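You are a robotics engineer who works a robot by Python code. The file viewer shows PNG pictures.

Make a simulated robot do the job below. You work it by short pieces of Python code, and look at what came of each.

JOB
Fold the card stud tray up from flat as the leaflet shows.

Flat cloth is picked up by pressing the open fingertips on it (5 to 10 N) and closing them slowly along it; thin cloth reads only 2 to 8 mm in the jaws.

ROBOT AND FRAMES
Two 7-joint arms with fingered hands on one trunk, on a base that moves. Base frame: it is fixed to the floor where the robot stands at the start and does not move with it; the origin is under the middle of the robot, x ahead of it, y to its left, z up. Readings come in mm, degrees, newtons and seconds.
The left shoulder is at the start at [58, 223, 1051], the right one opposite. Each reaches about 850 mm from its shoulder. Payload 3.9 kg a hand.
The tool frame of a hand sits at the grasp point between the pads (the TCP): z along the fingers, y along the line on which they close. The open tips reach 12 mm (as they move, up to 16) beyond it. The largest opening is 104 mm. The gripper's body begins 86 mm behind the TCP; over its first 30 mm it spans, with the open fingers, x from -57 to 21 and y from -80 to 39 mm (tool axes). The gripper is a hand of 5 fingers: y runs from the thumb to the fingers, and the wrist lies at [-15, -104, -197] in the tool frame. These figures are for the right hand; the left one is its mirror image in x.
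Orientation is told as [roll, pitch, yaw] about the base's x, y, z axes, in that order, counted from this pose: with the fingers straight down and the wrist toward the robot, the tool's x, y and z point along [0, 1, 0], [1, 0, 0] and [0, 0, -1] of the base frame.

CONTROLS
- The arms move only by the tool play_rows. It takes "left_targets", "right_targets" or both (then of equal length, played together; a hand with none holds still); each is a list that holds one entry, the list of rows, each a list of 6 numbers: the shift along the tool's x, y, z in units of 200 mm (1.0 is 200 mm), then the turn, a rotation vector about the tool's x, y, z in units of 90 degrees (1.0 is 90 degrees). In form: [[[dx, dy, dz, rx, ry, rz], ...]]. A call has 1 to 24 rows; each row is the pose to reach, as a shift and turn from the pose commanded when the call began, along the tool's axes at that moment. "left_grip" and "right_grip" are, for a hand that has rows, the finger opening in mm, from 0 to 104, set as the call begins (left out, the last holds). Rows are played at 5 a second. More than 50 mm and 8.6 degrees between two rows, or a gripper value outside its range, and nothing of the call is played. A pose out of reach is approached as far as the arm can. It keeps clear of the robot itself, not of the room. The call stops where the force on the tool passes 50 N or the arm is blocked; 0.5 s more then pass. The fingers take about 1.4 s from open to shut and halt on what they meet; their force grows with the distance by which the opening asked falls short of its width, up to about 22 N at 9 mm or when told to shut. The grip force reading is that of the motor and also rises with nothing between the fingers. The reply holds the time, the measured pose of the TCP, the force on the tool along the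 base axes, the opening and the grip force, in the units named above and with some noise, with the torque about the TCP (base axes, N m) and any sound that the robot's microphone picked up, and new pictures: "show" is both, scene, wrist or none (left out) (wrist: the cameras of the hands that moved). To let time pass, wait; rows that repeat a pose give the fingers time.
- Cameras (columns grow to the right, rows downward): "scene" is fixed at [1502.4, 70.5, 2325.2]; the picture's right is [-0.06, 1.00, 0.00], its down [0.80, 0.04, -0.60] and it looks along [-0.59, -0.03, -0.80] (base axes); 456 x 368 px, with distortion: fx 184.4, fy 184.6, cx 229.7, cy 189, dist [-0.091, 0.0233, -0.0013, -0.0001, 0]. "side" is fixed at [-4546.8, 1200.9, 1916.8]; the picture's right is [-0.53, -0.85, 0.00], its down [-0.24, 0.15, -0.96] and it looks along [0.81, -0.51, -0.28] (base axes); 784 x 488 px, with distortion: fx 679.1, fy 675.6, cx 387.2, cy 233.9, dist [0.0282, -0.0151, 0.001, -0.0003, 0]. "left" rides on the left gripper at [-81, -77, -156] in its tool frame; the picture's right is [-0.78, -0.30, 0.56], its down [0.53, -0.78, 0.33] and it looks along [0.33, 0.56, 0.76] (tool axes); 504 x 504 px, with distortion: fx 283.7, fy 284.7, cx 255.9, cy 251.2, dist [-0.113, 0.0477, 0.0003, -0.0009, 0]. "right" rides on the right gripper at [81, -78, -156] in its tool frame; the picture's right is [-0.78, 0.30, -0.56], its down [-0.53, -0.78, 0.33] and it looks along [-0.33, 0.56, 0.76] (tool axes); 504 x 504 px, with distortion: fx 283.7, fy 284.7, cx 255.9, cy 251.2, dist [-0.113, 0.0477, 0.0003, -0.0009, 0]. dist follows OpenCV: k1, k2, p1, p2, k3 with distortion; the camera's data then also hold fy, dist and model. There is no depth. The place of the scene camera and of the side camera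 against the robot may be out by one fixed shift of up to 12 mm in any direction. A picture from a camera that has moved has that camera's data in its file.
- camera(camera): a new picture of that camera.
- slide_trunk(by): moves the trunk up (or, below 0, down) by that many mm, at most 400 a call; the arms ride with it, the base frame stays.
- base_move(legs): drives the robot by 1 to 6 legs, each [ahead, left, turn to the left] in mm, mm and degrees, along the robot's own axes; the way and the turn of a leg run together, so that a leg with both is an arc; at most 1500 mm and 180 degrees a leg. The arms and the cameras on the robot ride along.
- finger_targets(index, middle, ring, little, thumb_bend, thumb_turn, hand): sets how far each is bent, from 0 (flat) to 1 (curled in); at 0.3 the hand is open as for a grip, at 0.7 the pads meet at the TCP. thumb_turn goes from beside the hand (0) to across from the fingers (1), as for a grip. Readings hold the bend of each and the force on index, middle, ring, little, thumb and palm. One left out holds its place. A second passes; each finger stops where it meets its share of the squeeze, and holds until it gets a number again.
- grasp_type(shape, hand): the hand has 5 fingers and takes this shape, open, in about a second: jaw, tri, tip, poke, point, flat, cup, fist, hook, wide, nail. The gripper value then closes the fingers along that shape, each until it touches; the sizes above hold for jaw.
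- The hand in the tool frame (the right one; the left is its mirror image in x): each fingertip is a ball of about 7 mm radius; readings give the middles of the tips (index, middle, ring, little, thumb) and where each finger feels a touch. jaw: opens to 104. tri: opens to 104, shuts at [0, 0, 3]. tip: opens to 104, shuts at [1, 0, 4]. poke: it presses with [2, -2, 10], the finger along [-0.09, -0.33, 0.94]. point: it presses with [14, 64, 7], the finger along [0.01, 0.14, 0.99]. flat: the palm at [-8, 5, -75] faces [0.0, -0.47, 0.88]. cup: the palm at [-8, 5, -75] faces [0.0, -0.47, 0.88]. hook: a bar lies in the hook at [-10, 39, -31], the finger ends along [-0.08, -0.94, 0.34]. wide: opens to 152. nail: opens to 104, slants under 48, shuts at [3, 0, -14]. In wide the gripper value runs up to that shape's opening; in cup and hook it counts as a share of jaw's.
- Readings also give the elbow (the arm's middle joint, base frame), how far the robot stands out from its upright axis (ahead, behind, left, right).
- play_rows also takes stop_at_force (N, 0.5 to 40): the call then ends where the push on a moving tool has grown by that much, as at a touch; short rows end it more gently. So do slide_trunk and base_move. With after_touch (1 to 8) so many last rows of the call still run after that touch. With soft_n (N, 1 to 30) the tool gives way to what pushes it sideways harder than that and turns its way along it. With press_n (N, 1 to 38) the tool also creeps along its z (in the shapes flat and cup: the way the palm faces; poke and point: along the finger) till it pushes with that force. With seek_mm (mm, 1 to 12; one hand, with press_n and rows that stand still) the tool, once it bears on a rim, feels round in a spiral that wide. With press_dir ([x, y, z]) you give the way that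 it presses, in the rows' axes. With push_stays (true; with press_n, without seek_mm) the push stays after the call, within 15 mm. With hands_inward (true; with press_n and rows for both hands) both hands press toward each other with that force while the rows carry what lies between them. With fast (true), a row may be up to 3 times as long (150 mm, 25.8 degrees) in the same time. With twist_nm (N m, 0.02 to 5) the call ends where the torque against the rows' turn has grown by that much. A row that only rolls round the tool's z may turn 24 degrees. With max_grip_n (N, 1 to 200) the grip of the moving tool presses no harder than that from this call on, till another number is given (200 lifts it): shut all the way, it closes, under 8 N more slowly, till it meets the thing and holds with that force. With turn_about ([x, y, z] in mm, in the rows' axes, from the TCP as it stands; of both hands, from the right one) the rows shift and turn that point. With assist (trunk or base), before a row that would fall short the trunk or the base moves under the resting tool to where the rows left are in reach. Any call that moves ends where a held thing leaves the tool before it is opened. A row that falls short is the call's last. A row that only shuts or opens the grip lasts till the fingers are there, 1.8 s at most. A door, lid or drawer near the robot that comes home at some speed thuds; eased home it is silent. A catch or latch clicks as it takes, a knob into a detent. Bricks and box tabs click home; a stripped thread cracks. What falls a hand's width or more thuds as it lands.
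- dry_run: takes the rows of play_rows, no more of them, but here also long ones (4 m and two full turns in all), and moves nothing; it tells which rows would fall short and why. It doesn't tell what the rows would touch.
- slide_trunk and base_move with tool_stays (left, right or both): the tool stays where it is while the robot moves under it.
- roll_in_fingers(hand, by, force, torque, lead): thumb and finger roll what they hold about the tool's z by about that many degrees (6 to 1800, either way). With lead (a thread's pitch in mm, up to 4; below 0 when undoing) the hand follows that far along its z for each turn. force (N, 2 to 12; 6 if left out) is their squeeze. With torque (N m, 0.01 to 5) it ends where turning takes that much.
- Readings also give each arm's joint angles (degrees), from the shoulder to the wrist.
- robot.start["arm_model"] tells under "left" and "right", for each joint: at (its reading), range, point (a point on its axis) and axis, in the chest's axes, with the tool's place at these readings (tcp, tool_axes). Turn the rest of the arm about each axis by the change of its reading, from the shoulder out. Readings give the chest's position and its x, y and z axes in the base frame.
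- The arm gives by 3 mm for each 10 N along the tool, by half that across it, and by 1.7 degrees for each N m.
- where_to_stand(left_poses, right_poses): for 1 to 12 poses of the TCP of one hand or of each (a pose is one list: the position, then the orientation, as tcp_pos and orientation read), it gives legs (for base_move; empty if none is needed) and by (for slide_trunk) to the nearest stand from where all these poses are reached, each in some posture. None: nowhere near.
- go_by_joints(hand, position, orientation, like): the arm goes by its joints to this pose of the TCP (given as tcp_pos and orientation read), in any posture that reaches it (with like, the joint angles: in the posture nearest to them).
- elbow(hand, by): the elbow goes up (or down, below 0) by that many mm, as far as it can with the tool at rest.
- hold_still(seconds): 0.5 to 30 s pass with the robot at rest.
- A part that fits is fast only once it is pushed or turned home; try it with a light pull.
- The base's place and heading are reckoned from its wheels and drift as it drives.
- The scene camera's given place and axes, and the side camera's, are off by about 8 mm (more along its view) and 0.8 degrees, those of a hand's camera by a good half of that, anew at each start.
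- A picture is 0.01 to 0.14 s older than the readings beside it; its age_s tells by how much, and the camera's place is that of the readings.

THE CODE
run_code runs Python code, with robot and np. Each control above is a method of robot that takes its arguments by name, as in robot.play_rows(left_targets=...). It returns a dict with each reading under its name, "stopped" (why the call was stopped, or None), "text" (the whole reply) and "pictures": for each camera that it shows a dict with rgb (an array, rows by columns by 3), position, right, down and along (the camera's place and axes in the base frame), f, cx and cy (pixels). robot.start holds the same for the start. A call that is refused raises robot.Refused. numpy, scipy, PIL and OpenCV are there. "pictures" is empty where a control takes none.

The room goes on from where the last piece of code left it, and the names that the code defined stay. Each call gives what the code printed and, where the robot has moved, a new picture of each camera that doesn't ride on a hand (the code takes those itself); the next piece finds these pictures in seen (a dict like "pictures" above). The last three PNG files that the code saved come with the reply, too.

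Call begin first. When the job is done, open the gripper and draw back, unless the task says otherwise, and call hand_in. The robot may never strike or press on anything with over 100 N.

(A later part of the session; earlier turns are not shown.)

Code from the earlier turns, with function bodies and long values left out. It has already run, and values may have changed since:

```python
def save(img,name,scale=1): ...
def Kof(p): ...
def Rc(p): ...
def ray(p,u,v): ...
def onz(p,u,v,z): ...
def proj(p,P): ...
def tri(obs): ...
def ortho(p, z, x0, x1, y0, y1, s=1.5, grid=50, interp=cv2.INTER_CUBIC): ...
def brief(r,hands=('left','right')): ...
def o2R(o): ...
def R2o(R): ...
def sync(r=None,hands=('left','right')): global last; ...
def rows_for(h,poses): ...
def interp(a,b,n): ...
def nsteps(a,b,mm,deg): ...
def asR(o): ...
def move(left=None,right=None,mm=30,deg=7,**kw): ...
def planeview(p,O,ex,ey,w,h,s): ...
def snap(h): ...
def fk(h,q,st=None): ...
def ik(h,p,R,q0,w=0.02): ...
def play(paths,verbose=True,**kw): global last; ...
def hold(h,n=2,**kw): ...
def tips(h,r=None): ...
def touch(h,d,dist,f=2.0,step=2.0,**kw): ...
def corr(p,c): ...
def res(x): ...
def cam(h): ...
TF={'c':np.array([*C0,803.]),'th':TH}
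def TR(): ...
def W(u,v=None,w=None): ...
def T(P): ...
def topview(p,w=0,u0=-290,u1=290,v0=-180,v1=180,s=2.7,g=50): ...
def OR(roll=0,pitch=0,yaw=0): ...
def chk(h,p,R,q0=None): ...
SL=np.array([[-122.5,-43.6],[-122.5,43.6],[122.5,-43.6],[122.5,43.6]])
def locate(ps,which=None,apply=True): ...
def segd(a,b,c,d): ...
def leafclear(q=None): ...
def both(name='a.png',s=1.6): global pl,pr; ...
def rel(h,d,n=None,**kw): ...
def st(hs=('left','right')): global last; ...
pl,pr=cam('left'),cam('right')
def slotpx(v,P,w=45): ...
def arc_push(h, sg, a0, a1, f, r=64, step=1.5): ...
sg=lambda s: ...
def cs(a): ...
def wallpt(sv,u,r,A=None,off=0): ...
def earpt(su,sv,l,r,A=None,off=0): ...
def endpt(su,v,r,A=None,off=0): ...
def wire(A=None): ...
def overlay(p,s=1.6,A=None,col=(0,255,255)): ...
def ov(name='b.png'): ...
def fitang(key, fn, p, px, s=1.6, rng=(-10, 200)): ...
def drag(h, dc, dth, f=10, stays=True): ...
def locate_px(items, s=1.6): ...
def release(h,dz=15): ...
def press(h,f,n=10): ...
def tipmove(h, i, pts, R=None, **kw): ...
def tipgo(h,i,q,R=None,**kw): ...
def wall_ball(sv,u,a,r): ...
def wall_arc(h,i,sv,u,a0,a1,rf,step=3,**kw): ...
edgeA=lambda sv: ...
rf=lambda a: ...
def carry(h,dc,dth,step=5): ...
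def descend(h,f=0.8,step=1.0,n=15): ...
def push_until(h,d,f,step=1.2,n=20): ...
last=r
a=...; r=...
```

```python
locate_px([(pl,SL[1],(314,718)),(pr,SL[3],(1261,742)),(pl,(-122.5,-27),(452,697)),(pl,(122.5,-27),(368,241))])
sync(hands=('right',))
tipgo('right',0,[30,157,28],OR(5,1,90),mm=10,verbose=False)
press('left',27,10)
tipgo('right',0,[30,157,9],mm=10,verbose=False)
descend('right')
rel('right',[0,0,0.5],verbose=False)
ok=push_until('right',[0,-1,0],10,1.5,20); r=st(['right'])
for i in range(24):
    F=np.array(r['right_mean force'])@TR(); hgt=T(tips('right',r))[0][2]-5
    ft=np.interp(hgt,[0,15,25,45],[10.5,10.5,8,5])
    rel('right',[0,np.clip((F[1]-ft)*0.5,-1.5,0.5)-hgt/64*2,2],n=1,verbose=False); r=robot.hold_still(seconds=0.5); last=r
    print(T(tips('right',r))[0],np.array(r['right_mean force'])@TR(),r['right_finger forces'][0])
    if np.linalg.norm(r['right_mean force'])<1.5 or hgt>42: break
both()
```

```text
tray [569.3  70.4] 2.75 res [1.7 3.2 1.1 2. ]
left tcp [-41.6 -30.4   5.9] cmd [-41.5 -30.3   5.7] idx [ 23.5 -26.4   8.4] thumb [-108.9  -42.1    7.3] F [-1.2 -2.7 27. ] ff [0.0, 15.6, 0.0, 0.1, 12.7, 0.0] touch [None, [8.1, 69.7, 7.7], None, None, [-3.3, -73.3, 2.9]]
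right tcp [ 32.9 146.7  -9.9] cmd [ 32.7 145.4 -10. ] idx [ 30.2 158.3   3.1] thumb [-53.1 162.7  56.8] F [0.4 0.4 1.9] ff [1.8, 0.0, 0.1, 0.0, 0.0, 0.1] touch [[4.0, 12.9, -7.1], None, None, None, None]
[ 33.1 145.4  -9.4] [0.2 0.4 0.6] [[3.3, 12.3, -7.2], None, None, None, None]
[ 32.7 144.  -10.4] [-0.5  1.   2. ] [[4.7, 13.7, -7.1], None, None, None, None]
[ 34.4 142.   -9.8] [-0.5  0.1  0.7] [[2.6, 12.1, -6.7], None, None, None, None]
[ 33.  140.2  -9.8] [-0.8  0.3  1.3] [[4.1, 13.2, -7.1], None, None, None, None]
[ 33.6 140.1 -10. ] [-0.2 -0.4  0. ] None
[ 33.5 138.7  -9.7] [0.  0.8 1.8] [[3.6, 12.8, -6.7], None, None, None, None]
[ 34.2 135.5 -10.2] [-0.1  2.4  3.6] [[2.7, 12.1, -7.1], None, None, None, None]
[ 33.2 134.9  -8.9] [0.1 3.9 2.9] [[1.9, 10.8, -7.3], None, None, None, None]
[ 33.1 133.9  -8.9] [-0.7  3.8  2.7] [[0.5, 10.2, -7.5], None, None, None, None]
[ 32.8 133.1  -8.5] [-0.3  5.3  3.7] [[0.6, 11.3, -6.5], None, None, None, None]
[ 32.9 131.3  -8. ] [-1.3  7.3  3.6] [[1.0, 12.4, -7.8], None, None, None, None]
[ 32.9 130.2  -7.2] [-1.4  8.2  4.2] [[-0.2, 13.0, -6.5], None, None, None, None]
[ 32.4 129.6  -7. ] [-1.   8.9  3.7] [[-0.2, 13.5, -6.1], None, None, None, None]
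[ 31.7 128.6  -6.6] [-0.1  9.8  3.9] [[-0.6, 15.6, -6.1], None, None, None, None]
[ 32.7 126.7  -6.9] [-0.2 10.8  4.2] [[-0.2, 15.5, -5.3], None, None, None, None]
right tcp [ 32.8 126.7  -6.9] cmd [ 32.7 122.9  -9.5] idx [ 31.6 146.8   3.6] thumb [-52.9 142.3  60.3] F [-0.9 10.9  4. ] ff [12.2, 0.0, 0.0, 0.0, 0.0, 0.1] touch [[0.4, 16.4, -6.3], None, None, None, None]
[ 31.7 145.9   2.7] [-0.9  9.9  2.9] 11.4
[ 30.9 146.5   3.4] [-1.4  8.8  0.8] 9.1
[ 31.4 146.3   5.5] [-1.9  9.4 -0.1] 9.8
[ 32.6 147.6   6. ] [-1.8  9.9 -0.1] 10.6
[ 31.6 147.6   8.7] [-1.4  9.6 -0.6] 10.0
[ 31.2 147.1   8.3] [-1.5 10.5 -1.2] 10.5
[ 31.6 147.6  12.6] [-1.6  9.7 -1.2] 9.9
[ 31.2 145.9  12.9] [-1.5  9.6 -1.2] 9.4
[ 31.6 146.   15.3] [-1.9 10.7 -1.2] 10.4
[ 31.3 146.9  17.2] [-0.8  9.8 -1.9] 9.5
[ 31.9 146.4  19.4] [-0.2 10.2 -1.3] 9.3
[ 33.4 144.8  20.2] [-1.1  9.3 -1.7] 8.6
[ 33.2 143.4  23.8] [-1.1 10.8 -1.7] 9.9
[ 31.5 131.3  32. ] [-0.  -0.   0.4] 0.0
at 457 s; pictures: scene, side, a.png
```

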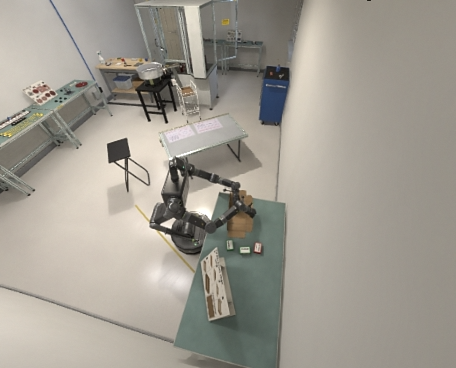

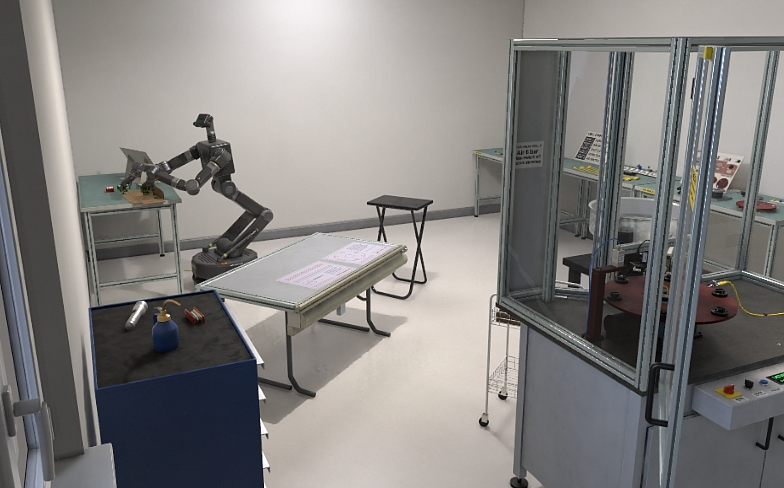

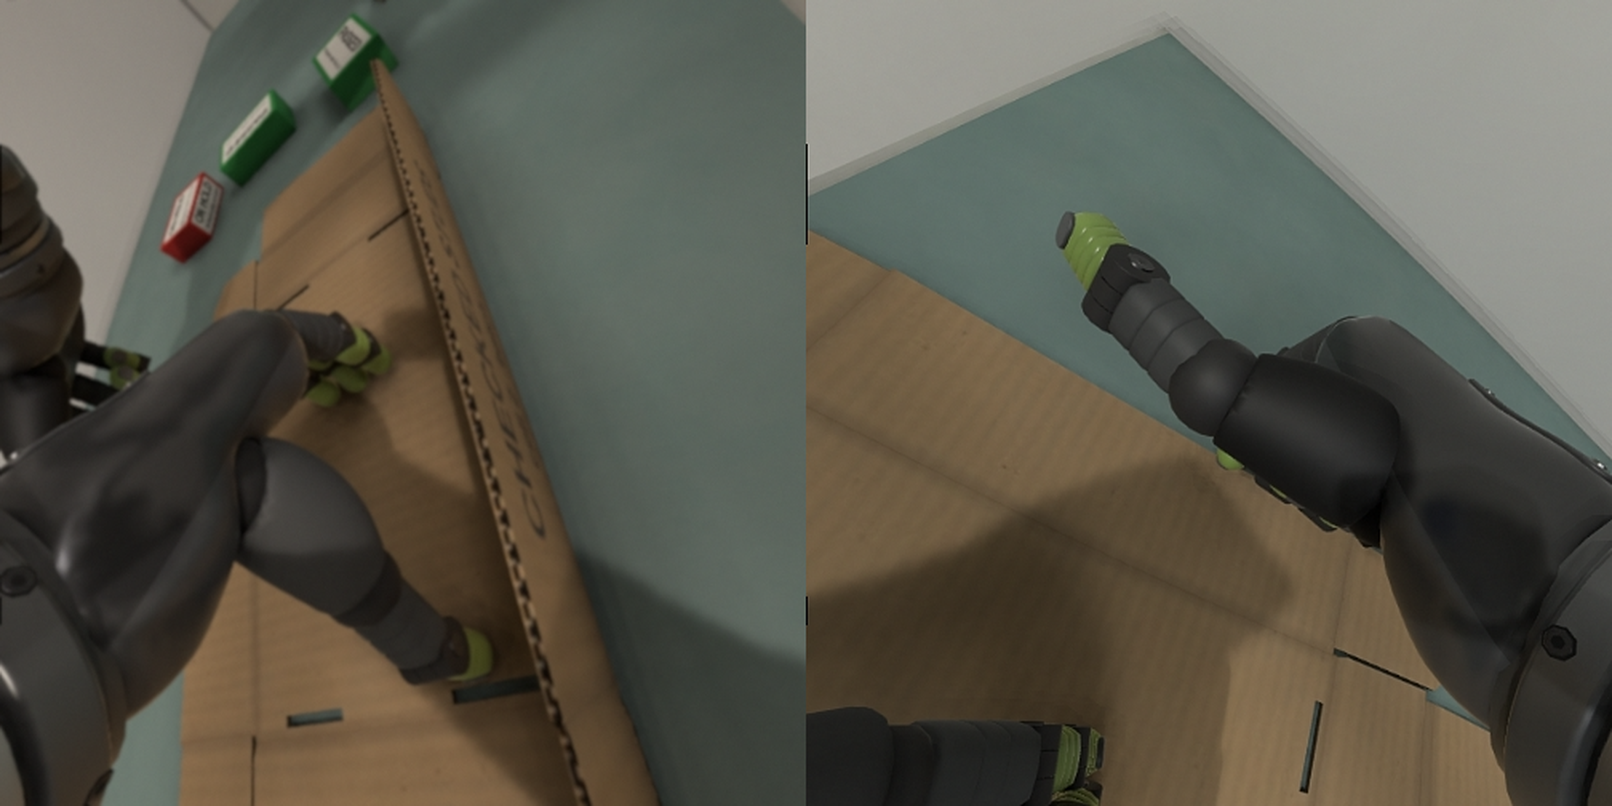

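```python
sync(hands=('right',))
tipgo('right',0,[30,138,14],OR(0,0,90),mm=10,verbose=False)
for i in range(9):
    rel('right',[0,0,-1],n=1,verbose=False); r=robot.hold_still(seconds=0.5); last=r; print(T(tips('right',r))[0],r['right_mean force'],r['right_finger forces'][0])
    if r['right_finger forces'][0]>1.5: break
rel('right',[0,0,40],verbose=False)
```

```text
[ 30.5 136.3  12.8] [-0.08, -0.1, -0.12] 0.0
[ 30.1 137.4  11.9] [-0.32, -0.5, 0.06] 0.0
[ 29.1 138.2  11.3] [-0.23, 0.15, -0.03] 0.0
[ 29.4 136.4   9.6] [0.23, 0.12, -0.15] 0.1
[ 28.5 136.1   8.3] [-0.18, -0.49, 0.04] 0.0
[ 28.1 136.    8.4] [0.16, 0.23, -0.14] 0.1
[ 30.7 136.5   6.8] [-0.2, 0.05, 0.26] 0.2
[ 30.7 136.4   6.5] [-0.13, 0.97, 1.57] 1.9
at 471 s; pictures: scene, side
```

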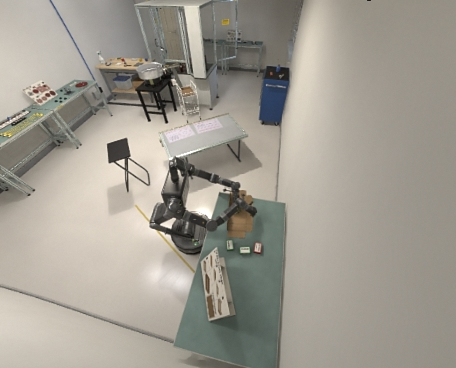

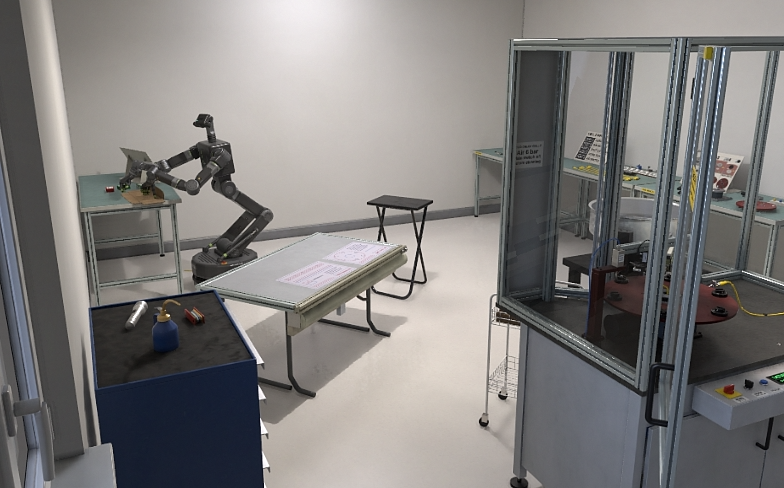

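```python
def unpress(h,dz=15):
    sync(hands=(h,)); r=rel(h,[0,0,dz],n=3,verbose=False)
    sync(hands=(h,))
    if r.get('bad'): rel(h,[0,0,dz],n=3,verbose=False); sync(hands=(h,))
unpress('left',15)
move(left=(W(-130,-10,120),OR(0,0,50)),right=(W(70,60,130),OR(0,0,90)),verbose=False)
robot.grasp_type(shape='jaw',hand='right')
move(right=(W(50,-84,110),OR(0,0,90)),right_grip=45,verbose=False); sync()
both(); ov('a.png')
```

```text
at 479 s; pictures: scene, side, a.png
```

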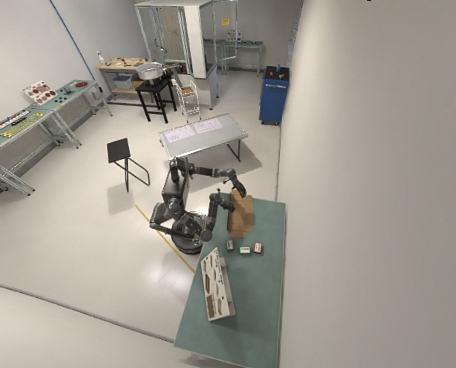

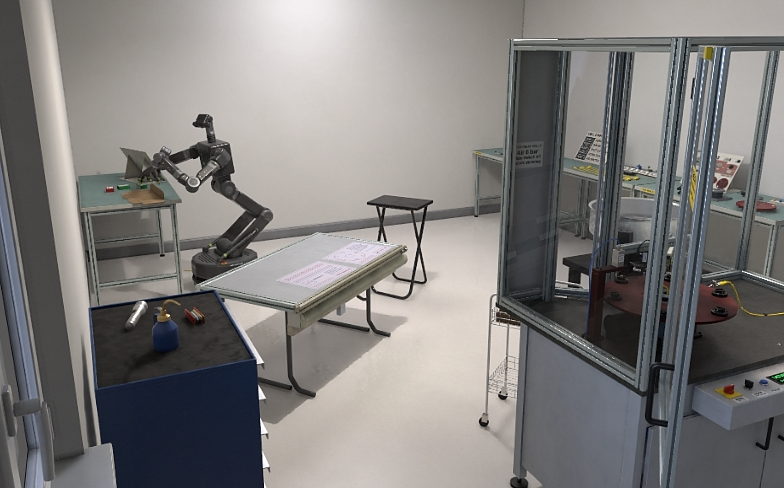

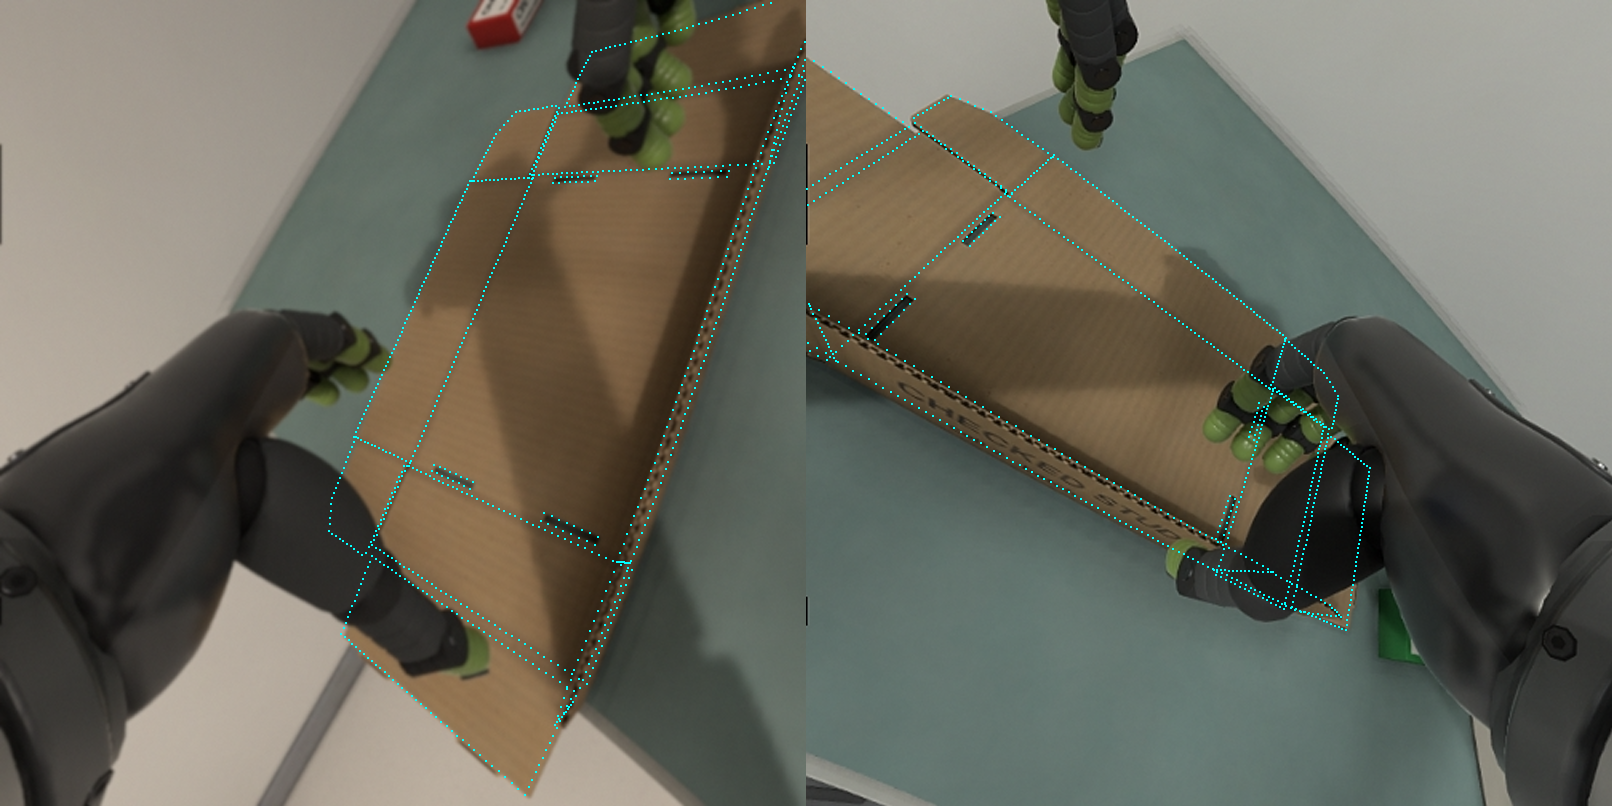

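```python
move(left=(W(-200,20,130),OR(0,0,70)),right=(W(20,-85,110),OR(0,0,90)),verbose=False)
move(right=(W(20,-85,46),OR(0,0,90)),mm=12,verbose=False)
r=hold('right',6,right_grip=0,max_grip_n=5); st(['right']); print(last['right_opening'],last['right_grasp_force'])
carry('right',[503-TF['c'][0],-4],1.6); st(['right'])
r=hold('right',5,right_grip=45)
rel('right',[0,0,70],verbose=False); sync()
both(); locate([pl,pr],apply=False); ov('a.png')
```

```text
right tcp [ 22.  -85.5  44. ] cmd [ 20. -85.  46.] idx [ 15.9 -84.1  39.6] thumb [ 21.4 -97.5  41. ] F [-0.1  0.  -0.1] ff [5.3, 0.3, 0.6, 0.1, 6.0, 0.0] touch [[6.0, -4.7, 4.2], [-10.8, -3.9, 2.4], [-28.1, -4.6, -0.2], None, [-0.1, -6.9, 3.1]]
0.0 5.2
right tcp [ 21.  -83.7  45.9] cmd [ 20. -85.  46.] idx [ 14.5 -78.7  40.9] thumb [ 20.7 -94.4  43. ] F [-0.5  0.2  1.9] ff [4.1, 0.8, 0.0, 0.0, 4.8, 0.1] touch [[6.3, 0.2, 5.1], [-10.5, -2.7, 2.8], None, None, [-0.6, -4.0, 3.2]]
left 0 [ 5.4 12.7]
left 1 [17.3 12.2]
left 3 [ 23.6 -10.2]
right 0 [ 7.2 15.1]
right 1 [19.2 14.4]
right 2 [41.8 -2.1]
right 3 [-9.7 10.6]
at 494 s; pictures: scene, side, a.png
```

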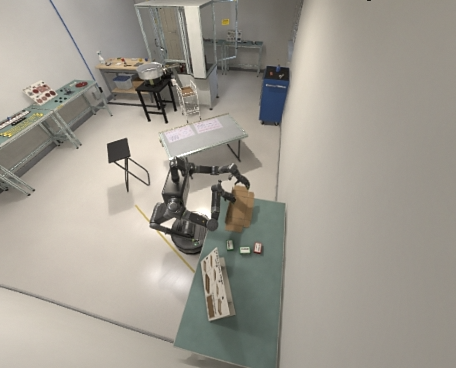

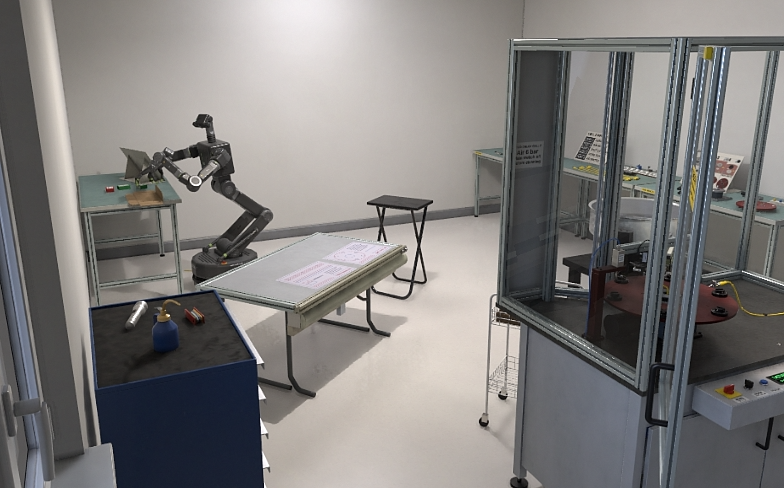

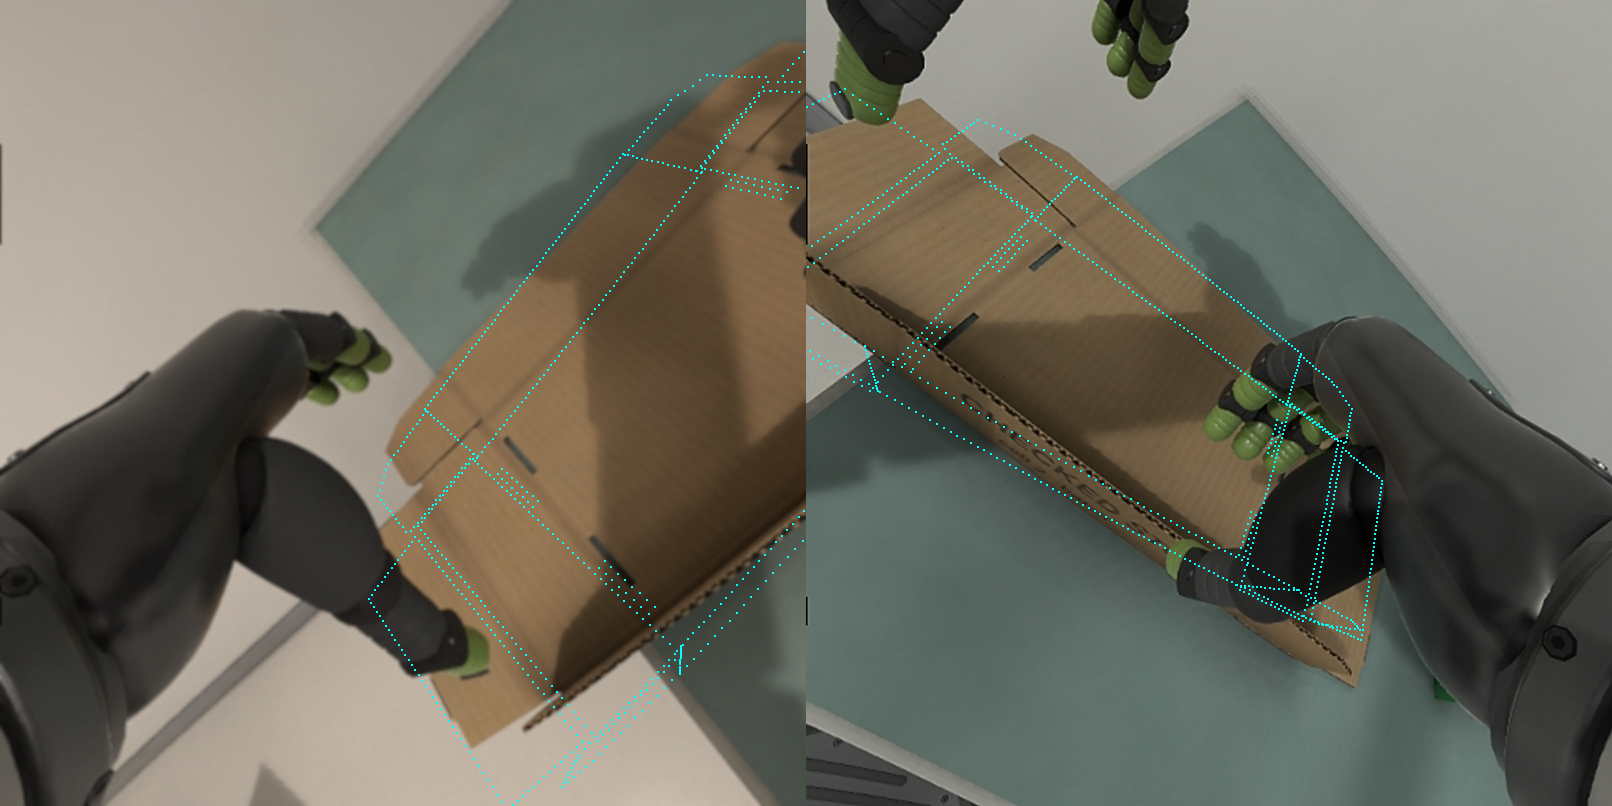

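```python
locate_px([(pl,SL[1],(520,455)),(pl,SL[0],(612,560)),(pr,SL[1],(1046,257)),(pr,SL[0],(959,331)),(pl,(127,84),(750,149)),(pr,(260,-76),(1356,686))])
def px2(p,x,y,z): return onz(p,(x-(806 if x>=806 else 0)+0.5)/1.6-0.5,(y+0.5)/1.6-0.5,z)
TE=[px2(pl,432,372,800),px2(pl,637,648,800),px2(pr,1113,190,800),px2(pr,866,350,800)]
print(np.array(TE),T(np.array(TE)))
print(fitang('s-',edgeA(-1),pr,(1000-806,404)))
ov('a.png')
```

```text
tray [515.4  65.8] -3.26 res [2.2 1.8 1.2 2.7 1.6 2.2]
[[391.2 223.  800. ]
 [365.3 -11.8 800. ]
 [392.8 221.4 800. ]
 [363.6  -8.4 800. ]] [[-132.9  149.9   -3. ]
 [-145.4  -86.    -3. ]
 [-131.2  148.4   -3. ]
 [-147.3  -82.7   -3. ]]
[(np.float64(87.5), np.float64(0.5))]
at 494 s; pictures: a.png
```

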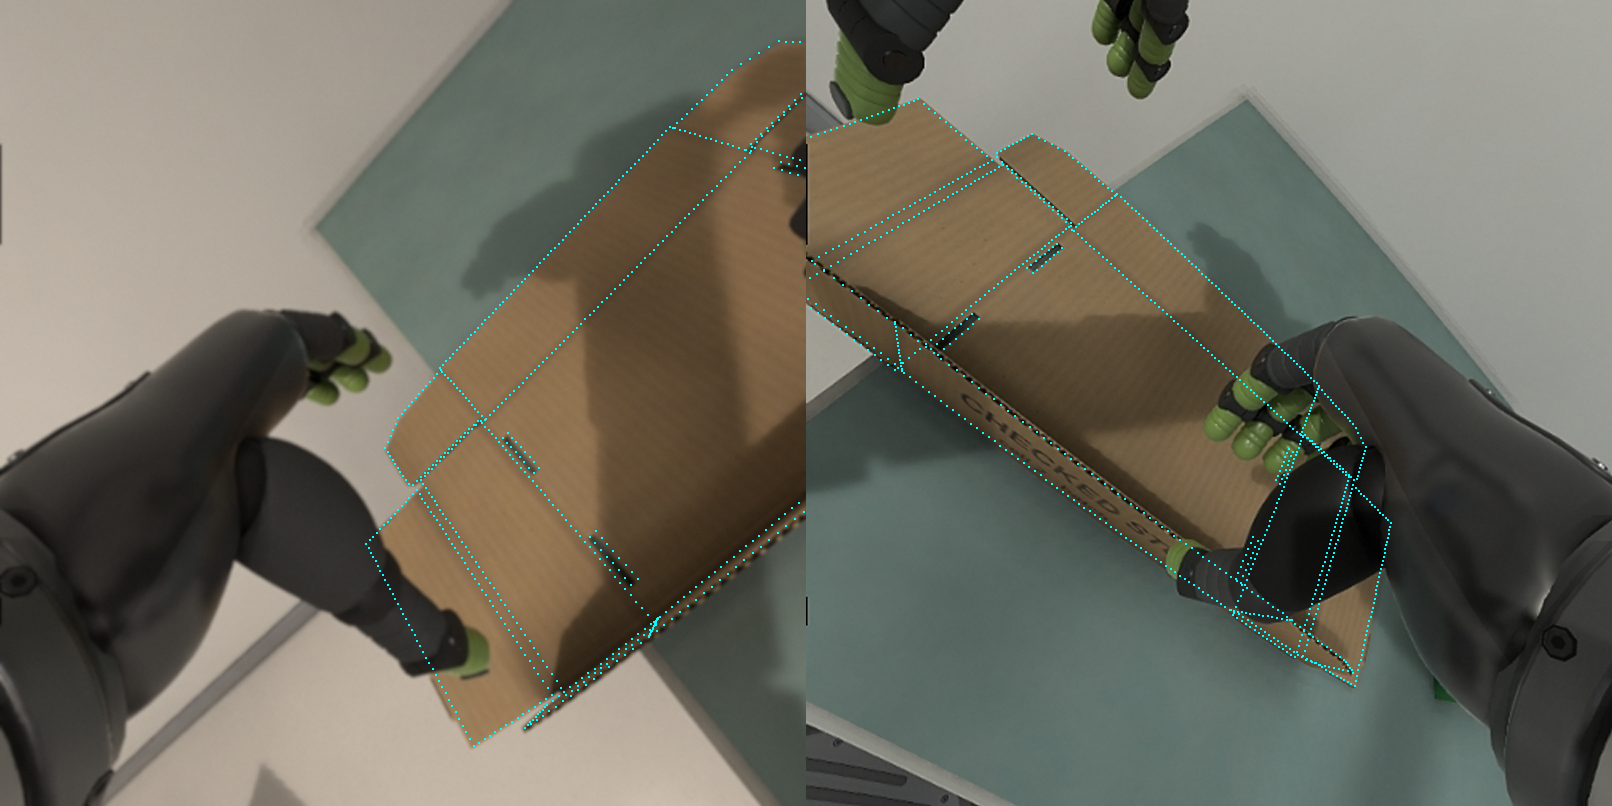

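```python
move(right=(W(10,-84,110),OR(0,0,90)),verbose=False)
move(right=(W(10,-84,46),OR(0,0,90)),mm=12,verbose=False)
r=hold('right',6,right_grip=0,max_grip_n=10); st(['right'])
rel('right',[0,0,1.0],verbose=False)
carry('right',[-20,0],10,step=3); st(['right'])
r=hold('right',5,right_grip=45)
rel('right',[0,0,70],verbose=False); sync()
both(); locate([pl,pr],apply=False); ov('a.png')
```

```text
right tcp [ 10.6 -84.7  45.2] cmd [ 10. -84.  46.] idx [  5.2 -78.9  41.8] thumb [ 10.3 -92.9  43.4] F [-0.6 -0.1  0.1] ff [5.4, 1.5, 0.8, 0.2, 8.1, 0.0] touch [[5.6, 0.9, 4.2], [-11.3, -0.4, 4.1], [-27.0, -1.1, 0.4], None, [-0.4, -2.7, 2.0]]
right tcp [  8.1 -84.5  46.3] cmd [ 10. -84.  47.] idx [  1.8 -77.6  42.4] thumb [  6.7 -92.9  43.1] F [ 0.2 -0.5 -0.2] ff [6.3, 1.0, 0.2, 0.0, 7.4, 0.0] touch [[5.6, 2.3, 3.9], [-9.6, 0.6, 2.6], None, None, [0.1, -2.1, 2.1]]
left 0 [ 3.5 13.7]
left 1 [16.1 13.2]
left 3 [ -2.6 -31.2]
right 0 [ 5.5 17.1]
right 1 [18.  15.3]
right 2 [-3.1  3. ]
right 3 [-19.8  12.4]
at 508 s; pictures: scene, side, a.png
```

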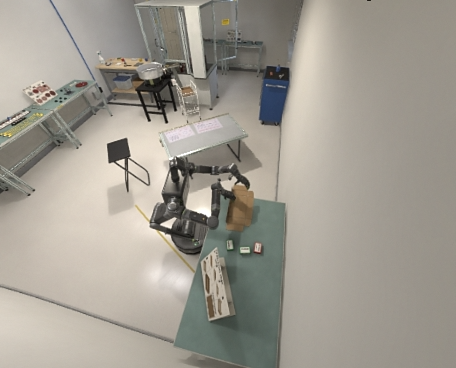

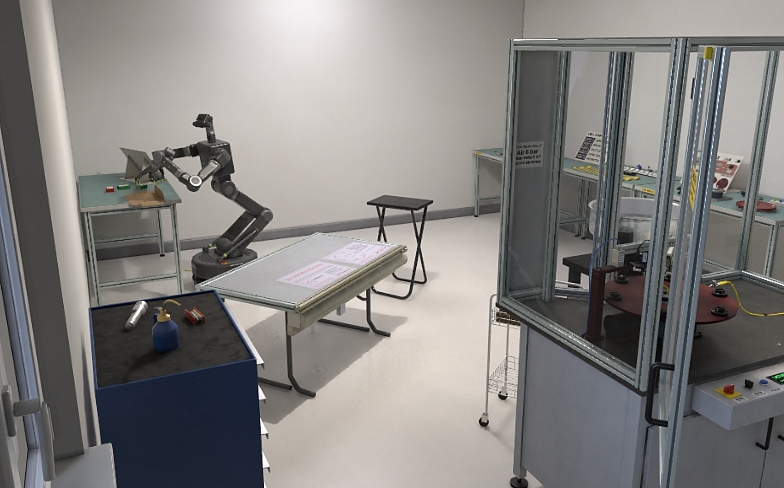

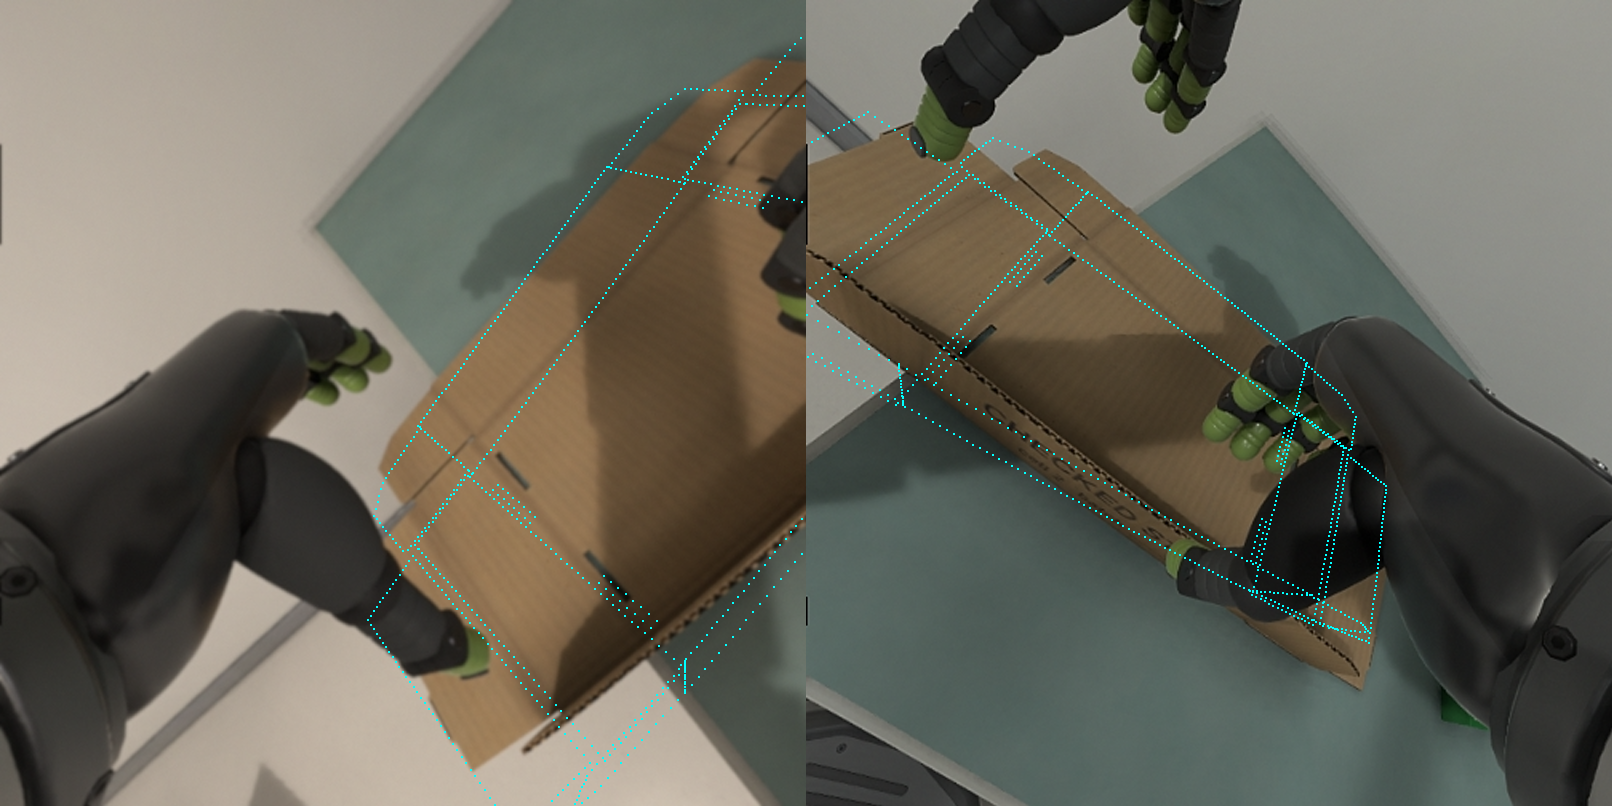

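```python
locate_px([(pl,SL[1],(513,471)),(pl,SL[0],(607,574)),(pr,SL[1],(1060,270)),(pr,SL[0],(978,342)),(pl,(127,84),(731,163)),(pr,(260,-76),(1363,689))])
print(T(np.array(TE)))
move(right=(W(10,-83,110),OR(0,0,98)),verbose=False)
move(right=(W(10,-83,46),OR(0,0,98)),mm=12,verbose=False)
r=hold('right',6,right_grip=0,max_grip_n=10); st(['right'])
rel('right',[0,0,1.0],verbose=False)
carry('right',[-14,0],7,step=3); st(['right'])
r=hold('right',5,right_grip=45)
rel('right',[0,0,70],verbose=False); sync()
both(); locate([pl,pr],apply=False); ov('a.png'); print(T(np.array(TE)))
```

```text
tray [506.1  65.8] -1.3 res [2.4 1.3 1.  3.1 2.8 2.9]
[[-118.4  154.6   -3. ]
 [-139.   -80.7   -3. ]
 [-116.7  153.1   -3. ]
 [-140.8  -77.4   -3. ]]
right tcp [ 11.9 -82.9  45.7] cmd [ 10. -83.  46.] idx [  5.5 -80.9  41.2] thumb [ 13.  -92.8  42.6] F [-0.2 -0.  -0.3] ff [5.5, 2.0, 1.4, 0.0, 9.0, 0.0] touch [[6.0, 0.8, 5.3], [-9.8, -3.4, 3.8], [-25.7, -6.0, 1.0], None, [-0.3, -4.5, 3.0]]
right tcp [ 11.8 -82.4  45.6] cmd [ 10. -83.  47.] idx [  5.2 -78.2  40.3] thumb [ 12.8 -92.2  42.5] F [ 0.2 -0.   0.1] ff [6.9, 1.5, 0.5, 0.0, 8.6, 0.1] touch [[6.2, 1.5, 4.3], [-10.6, -3.2, 3.9], [-25.8, -8.0, -0.1], None, [-0.4, -4.0, 3.0]]
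left 0 [2.3 6. ]
left 1 [10.6  8.2]
left 3 [ -2.3 -23.8]
right 0 [ 4.9 11.6]
right 1 [12.8  9.8]
right 2 [30.1 15.1]
right 3 [34.4 -6.9]
[[ -84.8  166.5   -3. ]
 [-133.9  -64.6   -3. ]
 [ -83.2  164.7   -3. ]
 [-135.2  -61.    -3. ]]
at 521 s; pictures: scene, side, a.png
```

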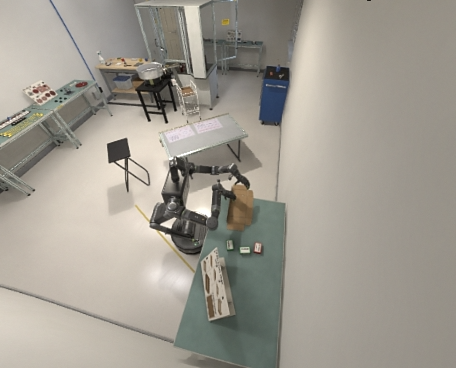

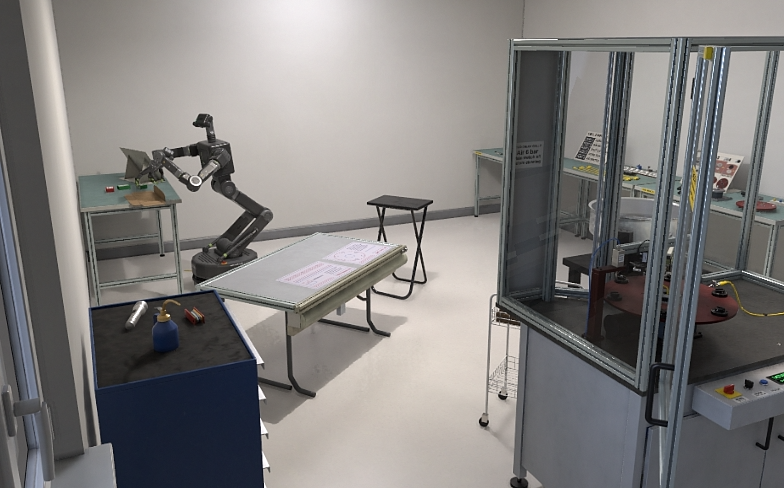

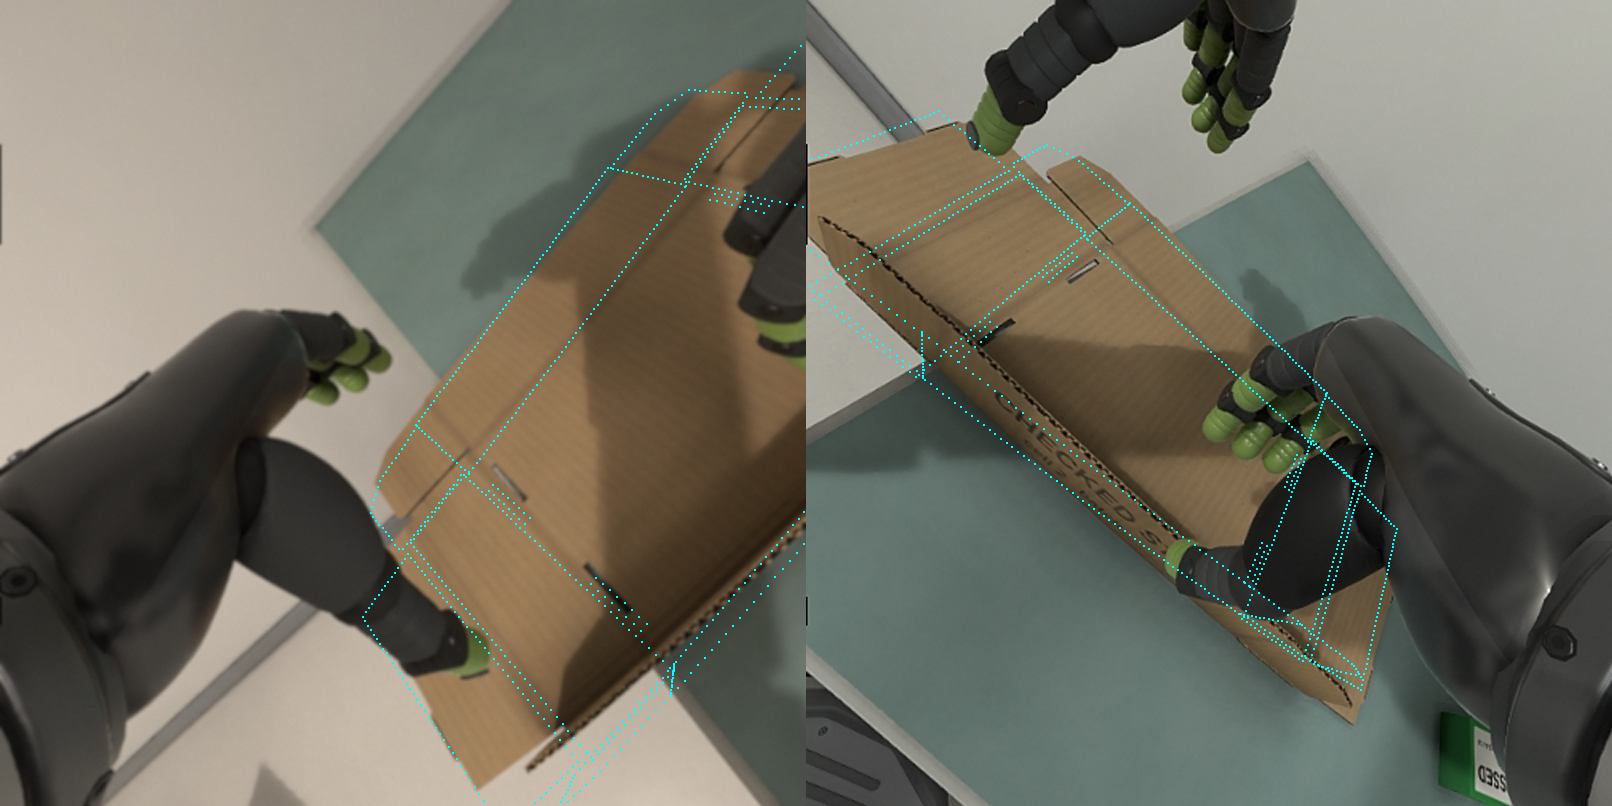

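```python
locate_px([(pl,SL[1],(510,482)),(pl,SL[0],(607,587)),(pr,SL[1],(1083,271)),(pr,SL[0],(996,332)),(pl,(127,84),(716,172)),(pr,(260,-76),(1356,723))])
print(T(np.array(TE)))
move(right=(W(10,-83,110),OR(0,0,100)),verbose=False)
move(right=(W(10,-83,46),OR(0,0,100)),mm=12,verbose=False)
r=hold('right',6,right_grip=0,max_grip_n=10)
rel('right',[0,0,1.0],verbose=False)
carry('right',[-14,0],8,step=3); st(['right'])
r=hold('right',5,right_grip=45)
rel('right',[0,0,70],verbose=False); sync()
both(); locate([pl,pr],apply=False); ov('a.png'); print(T(np.array(TE)))
```

```text
tray [500.1  65.6] 0.51 res [1.9 2.2 1.1 3.8 3.  3.5]
[[-107.5  158.3   -3. ]
 [-135.5  -76.2   -3. ]
 [-105.9  156.7   -3. ]
 [-137.2  -72.8   -3. ]]
right tcp [ 10.7 -83.8  46.4] cmd [ 10. -83.  47.] idx [  2.8 -80.1  40.5] thumb [ 11.2 -92.9  42.2] F [ 0.6  0.4 -0. ] ff [9.3, 0.2, 1.7, 0.0, 11.1, 0.0] touch [[7.1, 0.4, 4.9], None, [-25.7, -4.7, 1.2], None, [0.1, -3.9, 3.7]]
left 0 [ -2.4 -12.7]
left 1 [-4.3 -9.2]
left 3 [ -2.5 -25.9]
right 0 [ 0.1 -9.3]
right 1 [-1.2 -8.9]
right 2 [ 4.  20.4]
right 3 [33.5 -5.4]
[[ -70.6  169.7   -3. ]
 [-131.   -58.7   -3. ]
 [ -69.2  167.9   -3. ]
 [-132.2  -55.1   -3. ]]
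at 533 s; pictures: scene, side, a.png
```

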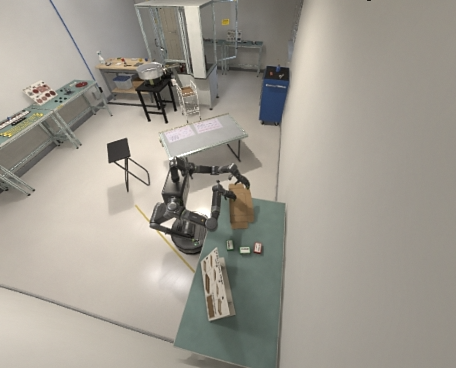

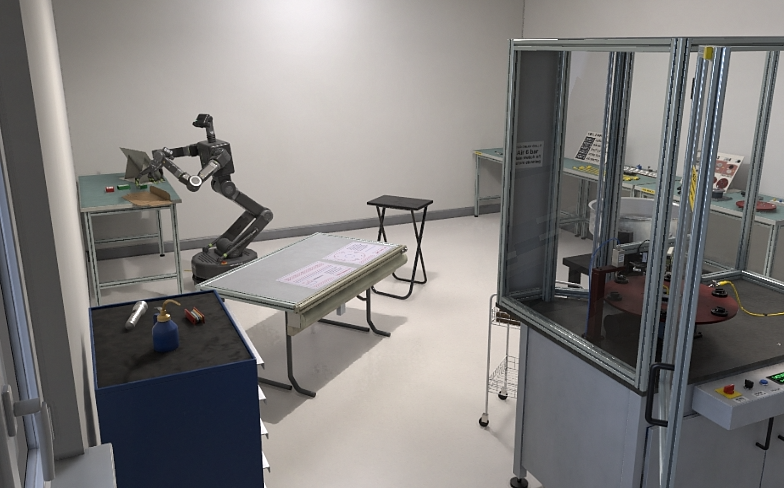

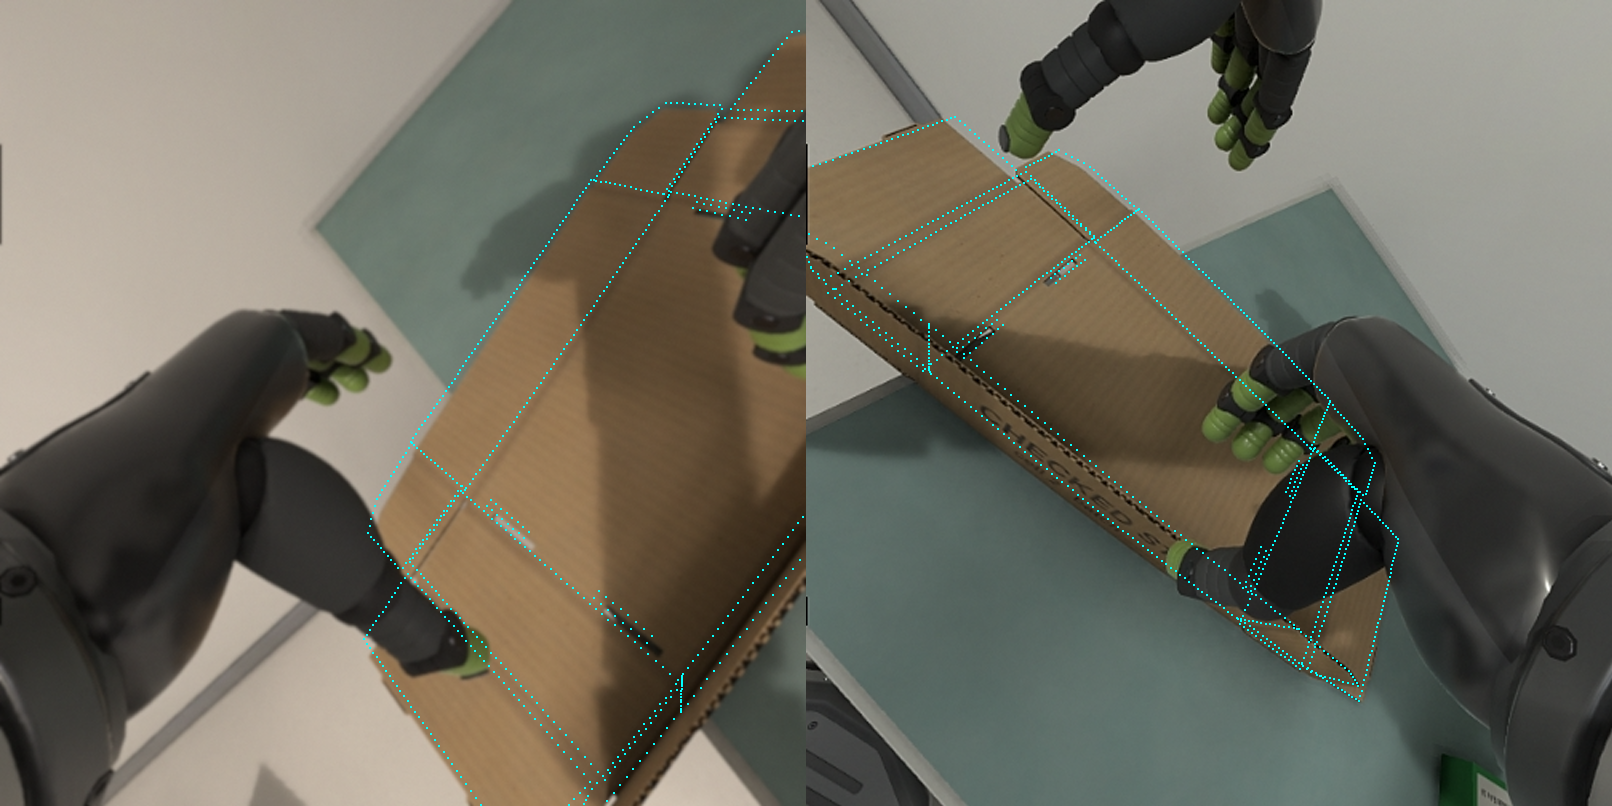

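```python
locate_px([(pl,SL[1],(513,532)),(pl,SL[0],(634,630)),(pr,SL[1],(1062,272)),(pl,(-127,84),(466,503)),(pl,(127,84),(668,191)),(pr,(260,-76),(1362,698))])
print(T(np.array(TE)))
print(chk('right',W(40,5,8),OR(0,0,165)),chk('left',W(-110,135,-26),OR(0,0,90)),chk('left',W(-110,135,-26),OR(0,0,80)))
move(left=(W(-170,140,110),OR(0,0,85)),right=(W(40,0,110),OR(0,0,165)),verbose=False)
robot.grasp_type(shape='wide',hand='right'); r=hold('right',5,right_grip=118,max_grip_n=200); print(r['right_fingertips'],r['right_joint angles'],leafclear())
robot.grasp_type(shape='nail',hand='left'); r=hold('left',10,left_grip=30); print(r['left_fingertips'])
r=robot.finger_targets(middle=0.1,ring=0.1,little=0.1,thumb_bend=0.3,hand='left'); r=robot.finger_targets(thumb_turn=0.0,hand='left'); r=robot.hold_still(seconds=2); sync(r); print(r['left_fingertips'])
move(right=(W(40,0,14),OR(0,-0.5,165)),mm=15,verbose=False); press('right',22,14)
both(); ov('a.png')
```

```text
tray [486.3  60.8] 10.24 res [2.5 2.5 2.6 3.2 4.9 1.5]
[[ -64.8  176.5   -3. ]
 [-132.   -50.    -3. ]
 [ -63.4  174.6   -3. ]
 [-133.1  -46.3   -3. ]]
(array([ 71.,  18., -61.,  72.,  82., -70., -38.]), np.float64(0.0), array([ 844., -131.,  966.])) (array([ 58.,  14., -37.,  68.,  18., -75.,  34.]), np.float64(0.0), array([ 250., -206.,  908.])) (array([ 58.,  15., -36.,  68.,  24., -71.,  23.]), np.float64(0.0), array([ 241., -209.,  908.]))
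[[6.6, 64.7, -0.3], [-10.3, 65.7, 0.5], [-27.8, 66.9, -3.9], [-43.7, 63.1, -24.4], [0.3, -65.2, -2.6]] [85.9, 22.7, -69.1, 77.2, 94.5, -71.2, -30.1] 174
[[-2.4, 21.8, -13.6], [8.5, -4.4, -47.1], [25.1, -7.2, -55.9], [36.1, -8.1, -62.1], [-0.8, -22.7, -15.1]]
[[-1.5, 21.5, -13.7], [11.4, 80.9, -3.9], [29.9, 70.9, -8.1], [46.0, 55.3, -22.2], [-99.5, -42.4, -54.8]]
right tcp [39.   5.4  5.2] cmd [37.3  3.4  5.2] idx [-23.9  16.    6.6] thumb [103.8 -13.    5.3] F [ 1.7 -2.4 21.7] ff [0.3, 10.3, 0.0, 0.0, 11.3, 0.0] touch [None, [-7.7, 68.2, 6.4], None, None, [3.5, -72.9, 4.0]]
at 554 s; pictures: scene, side, a.png
```

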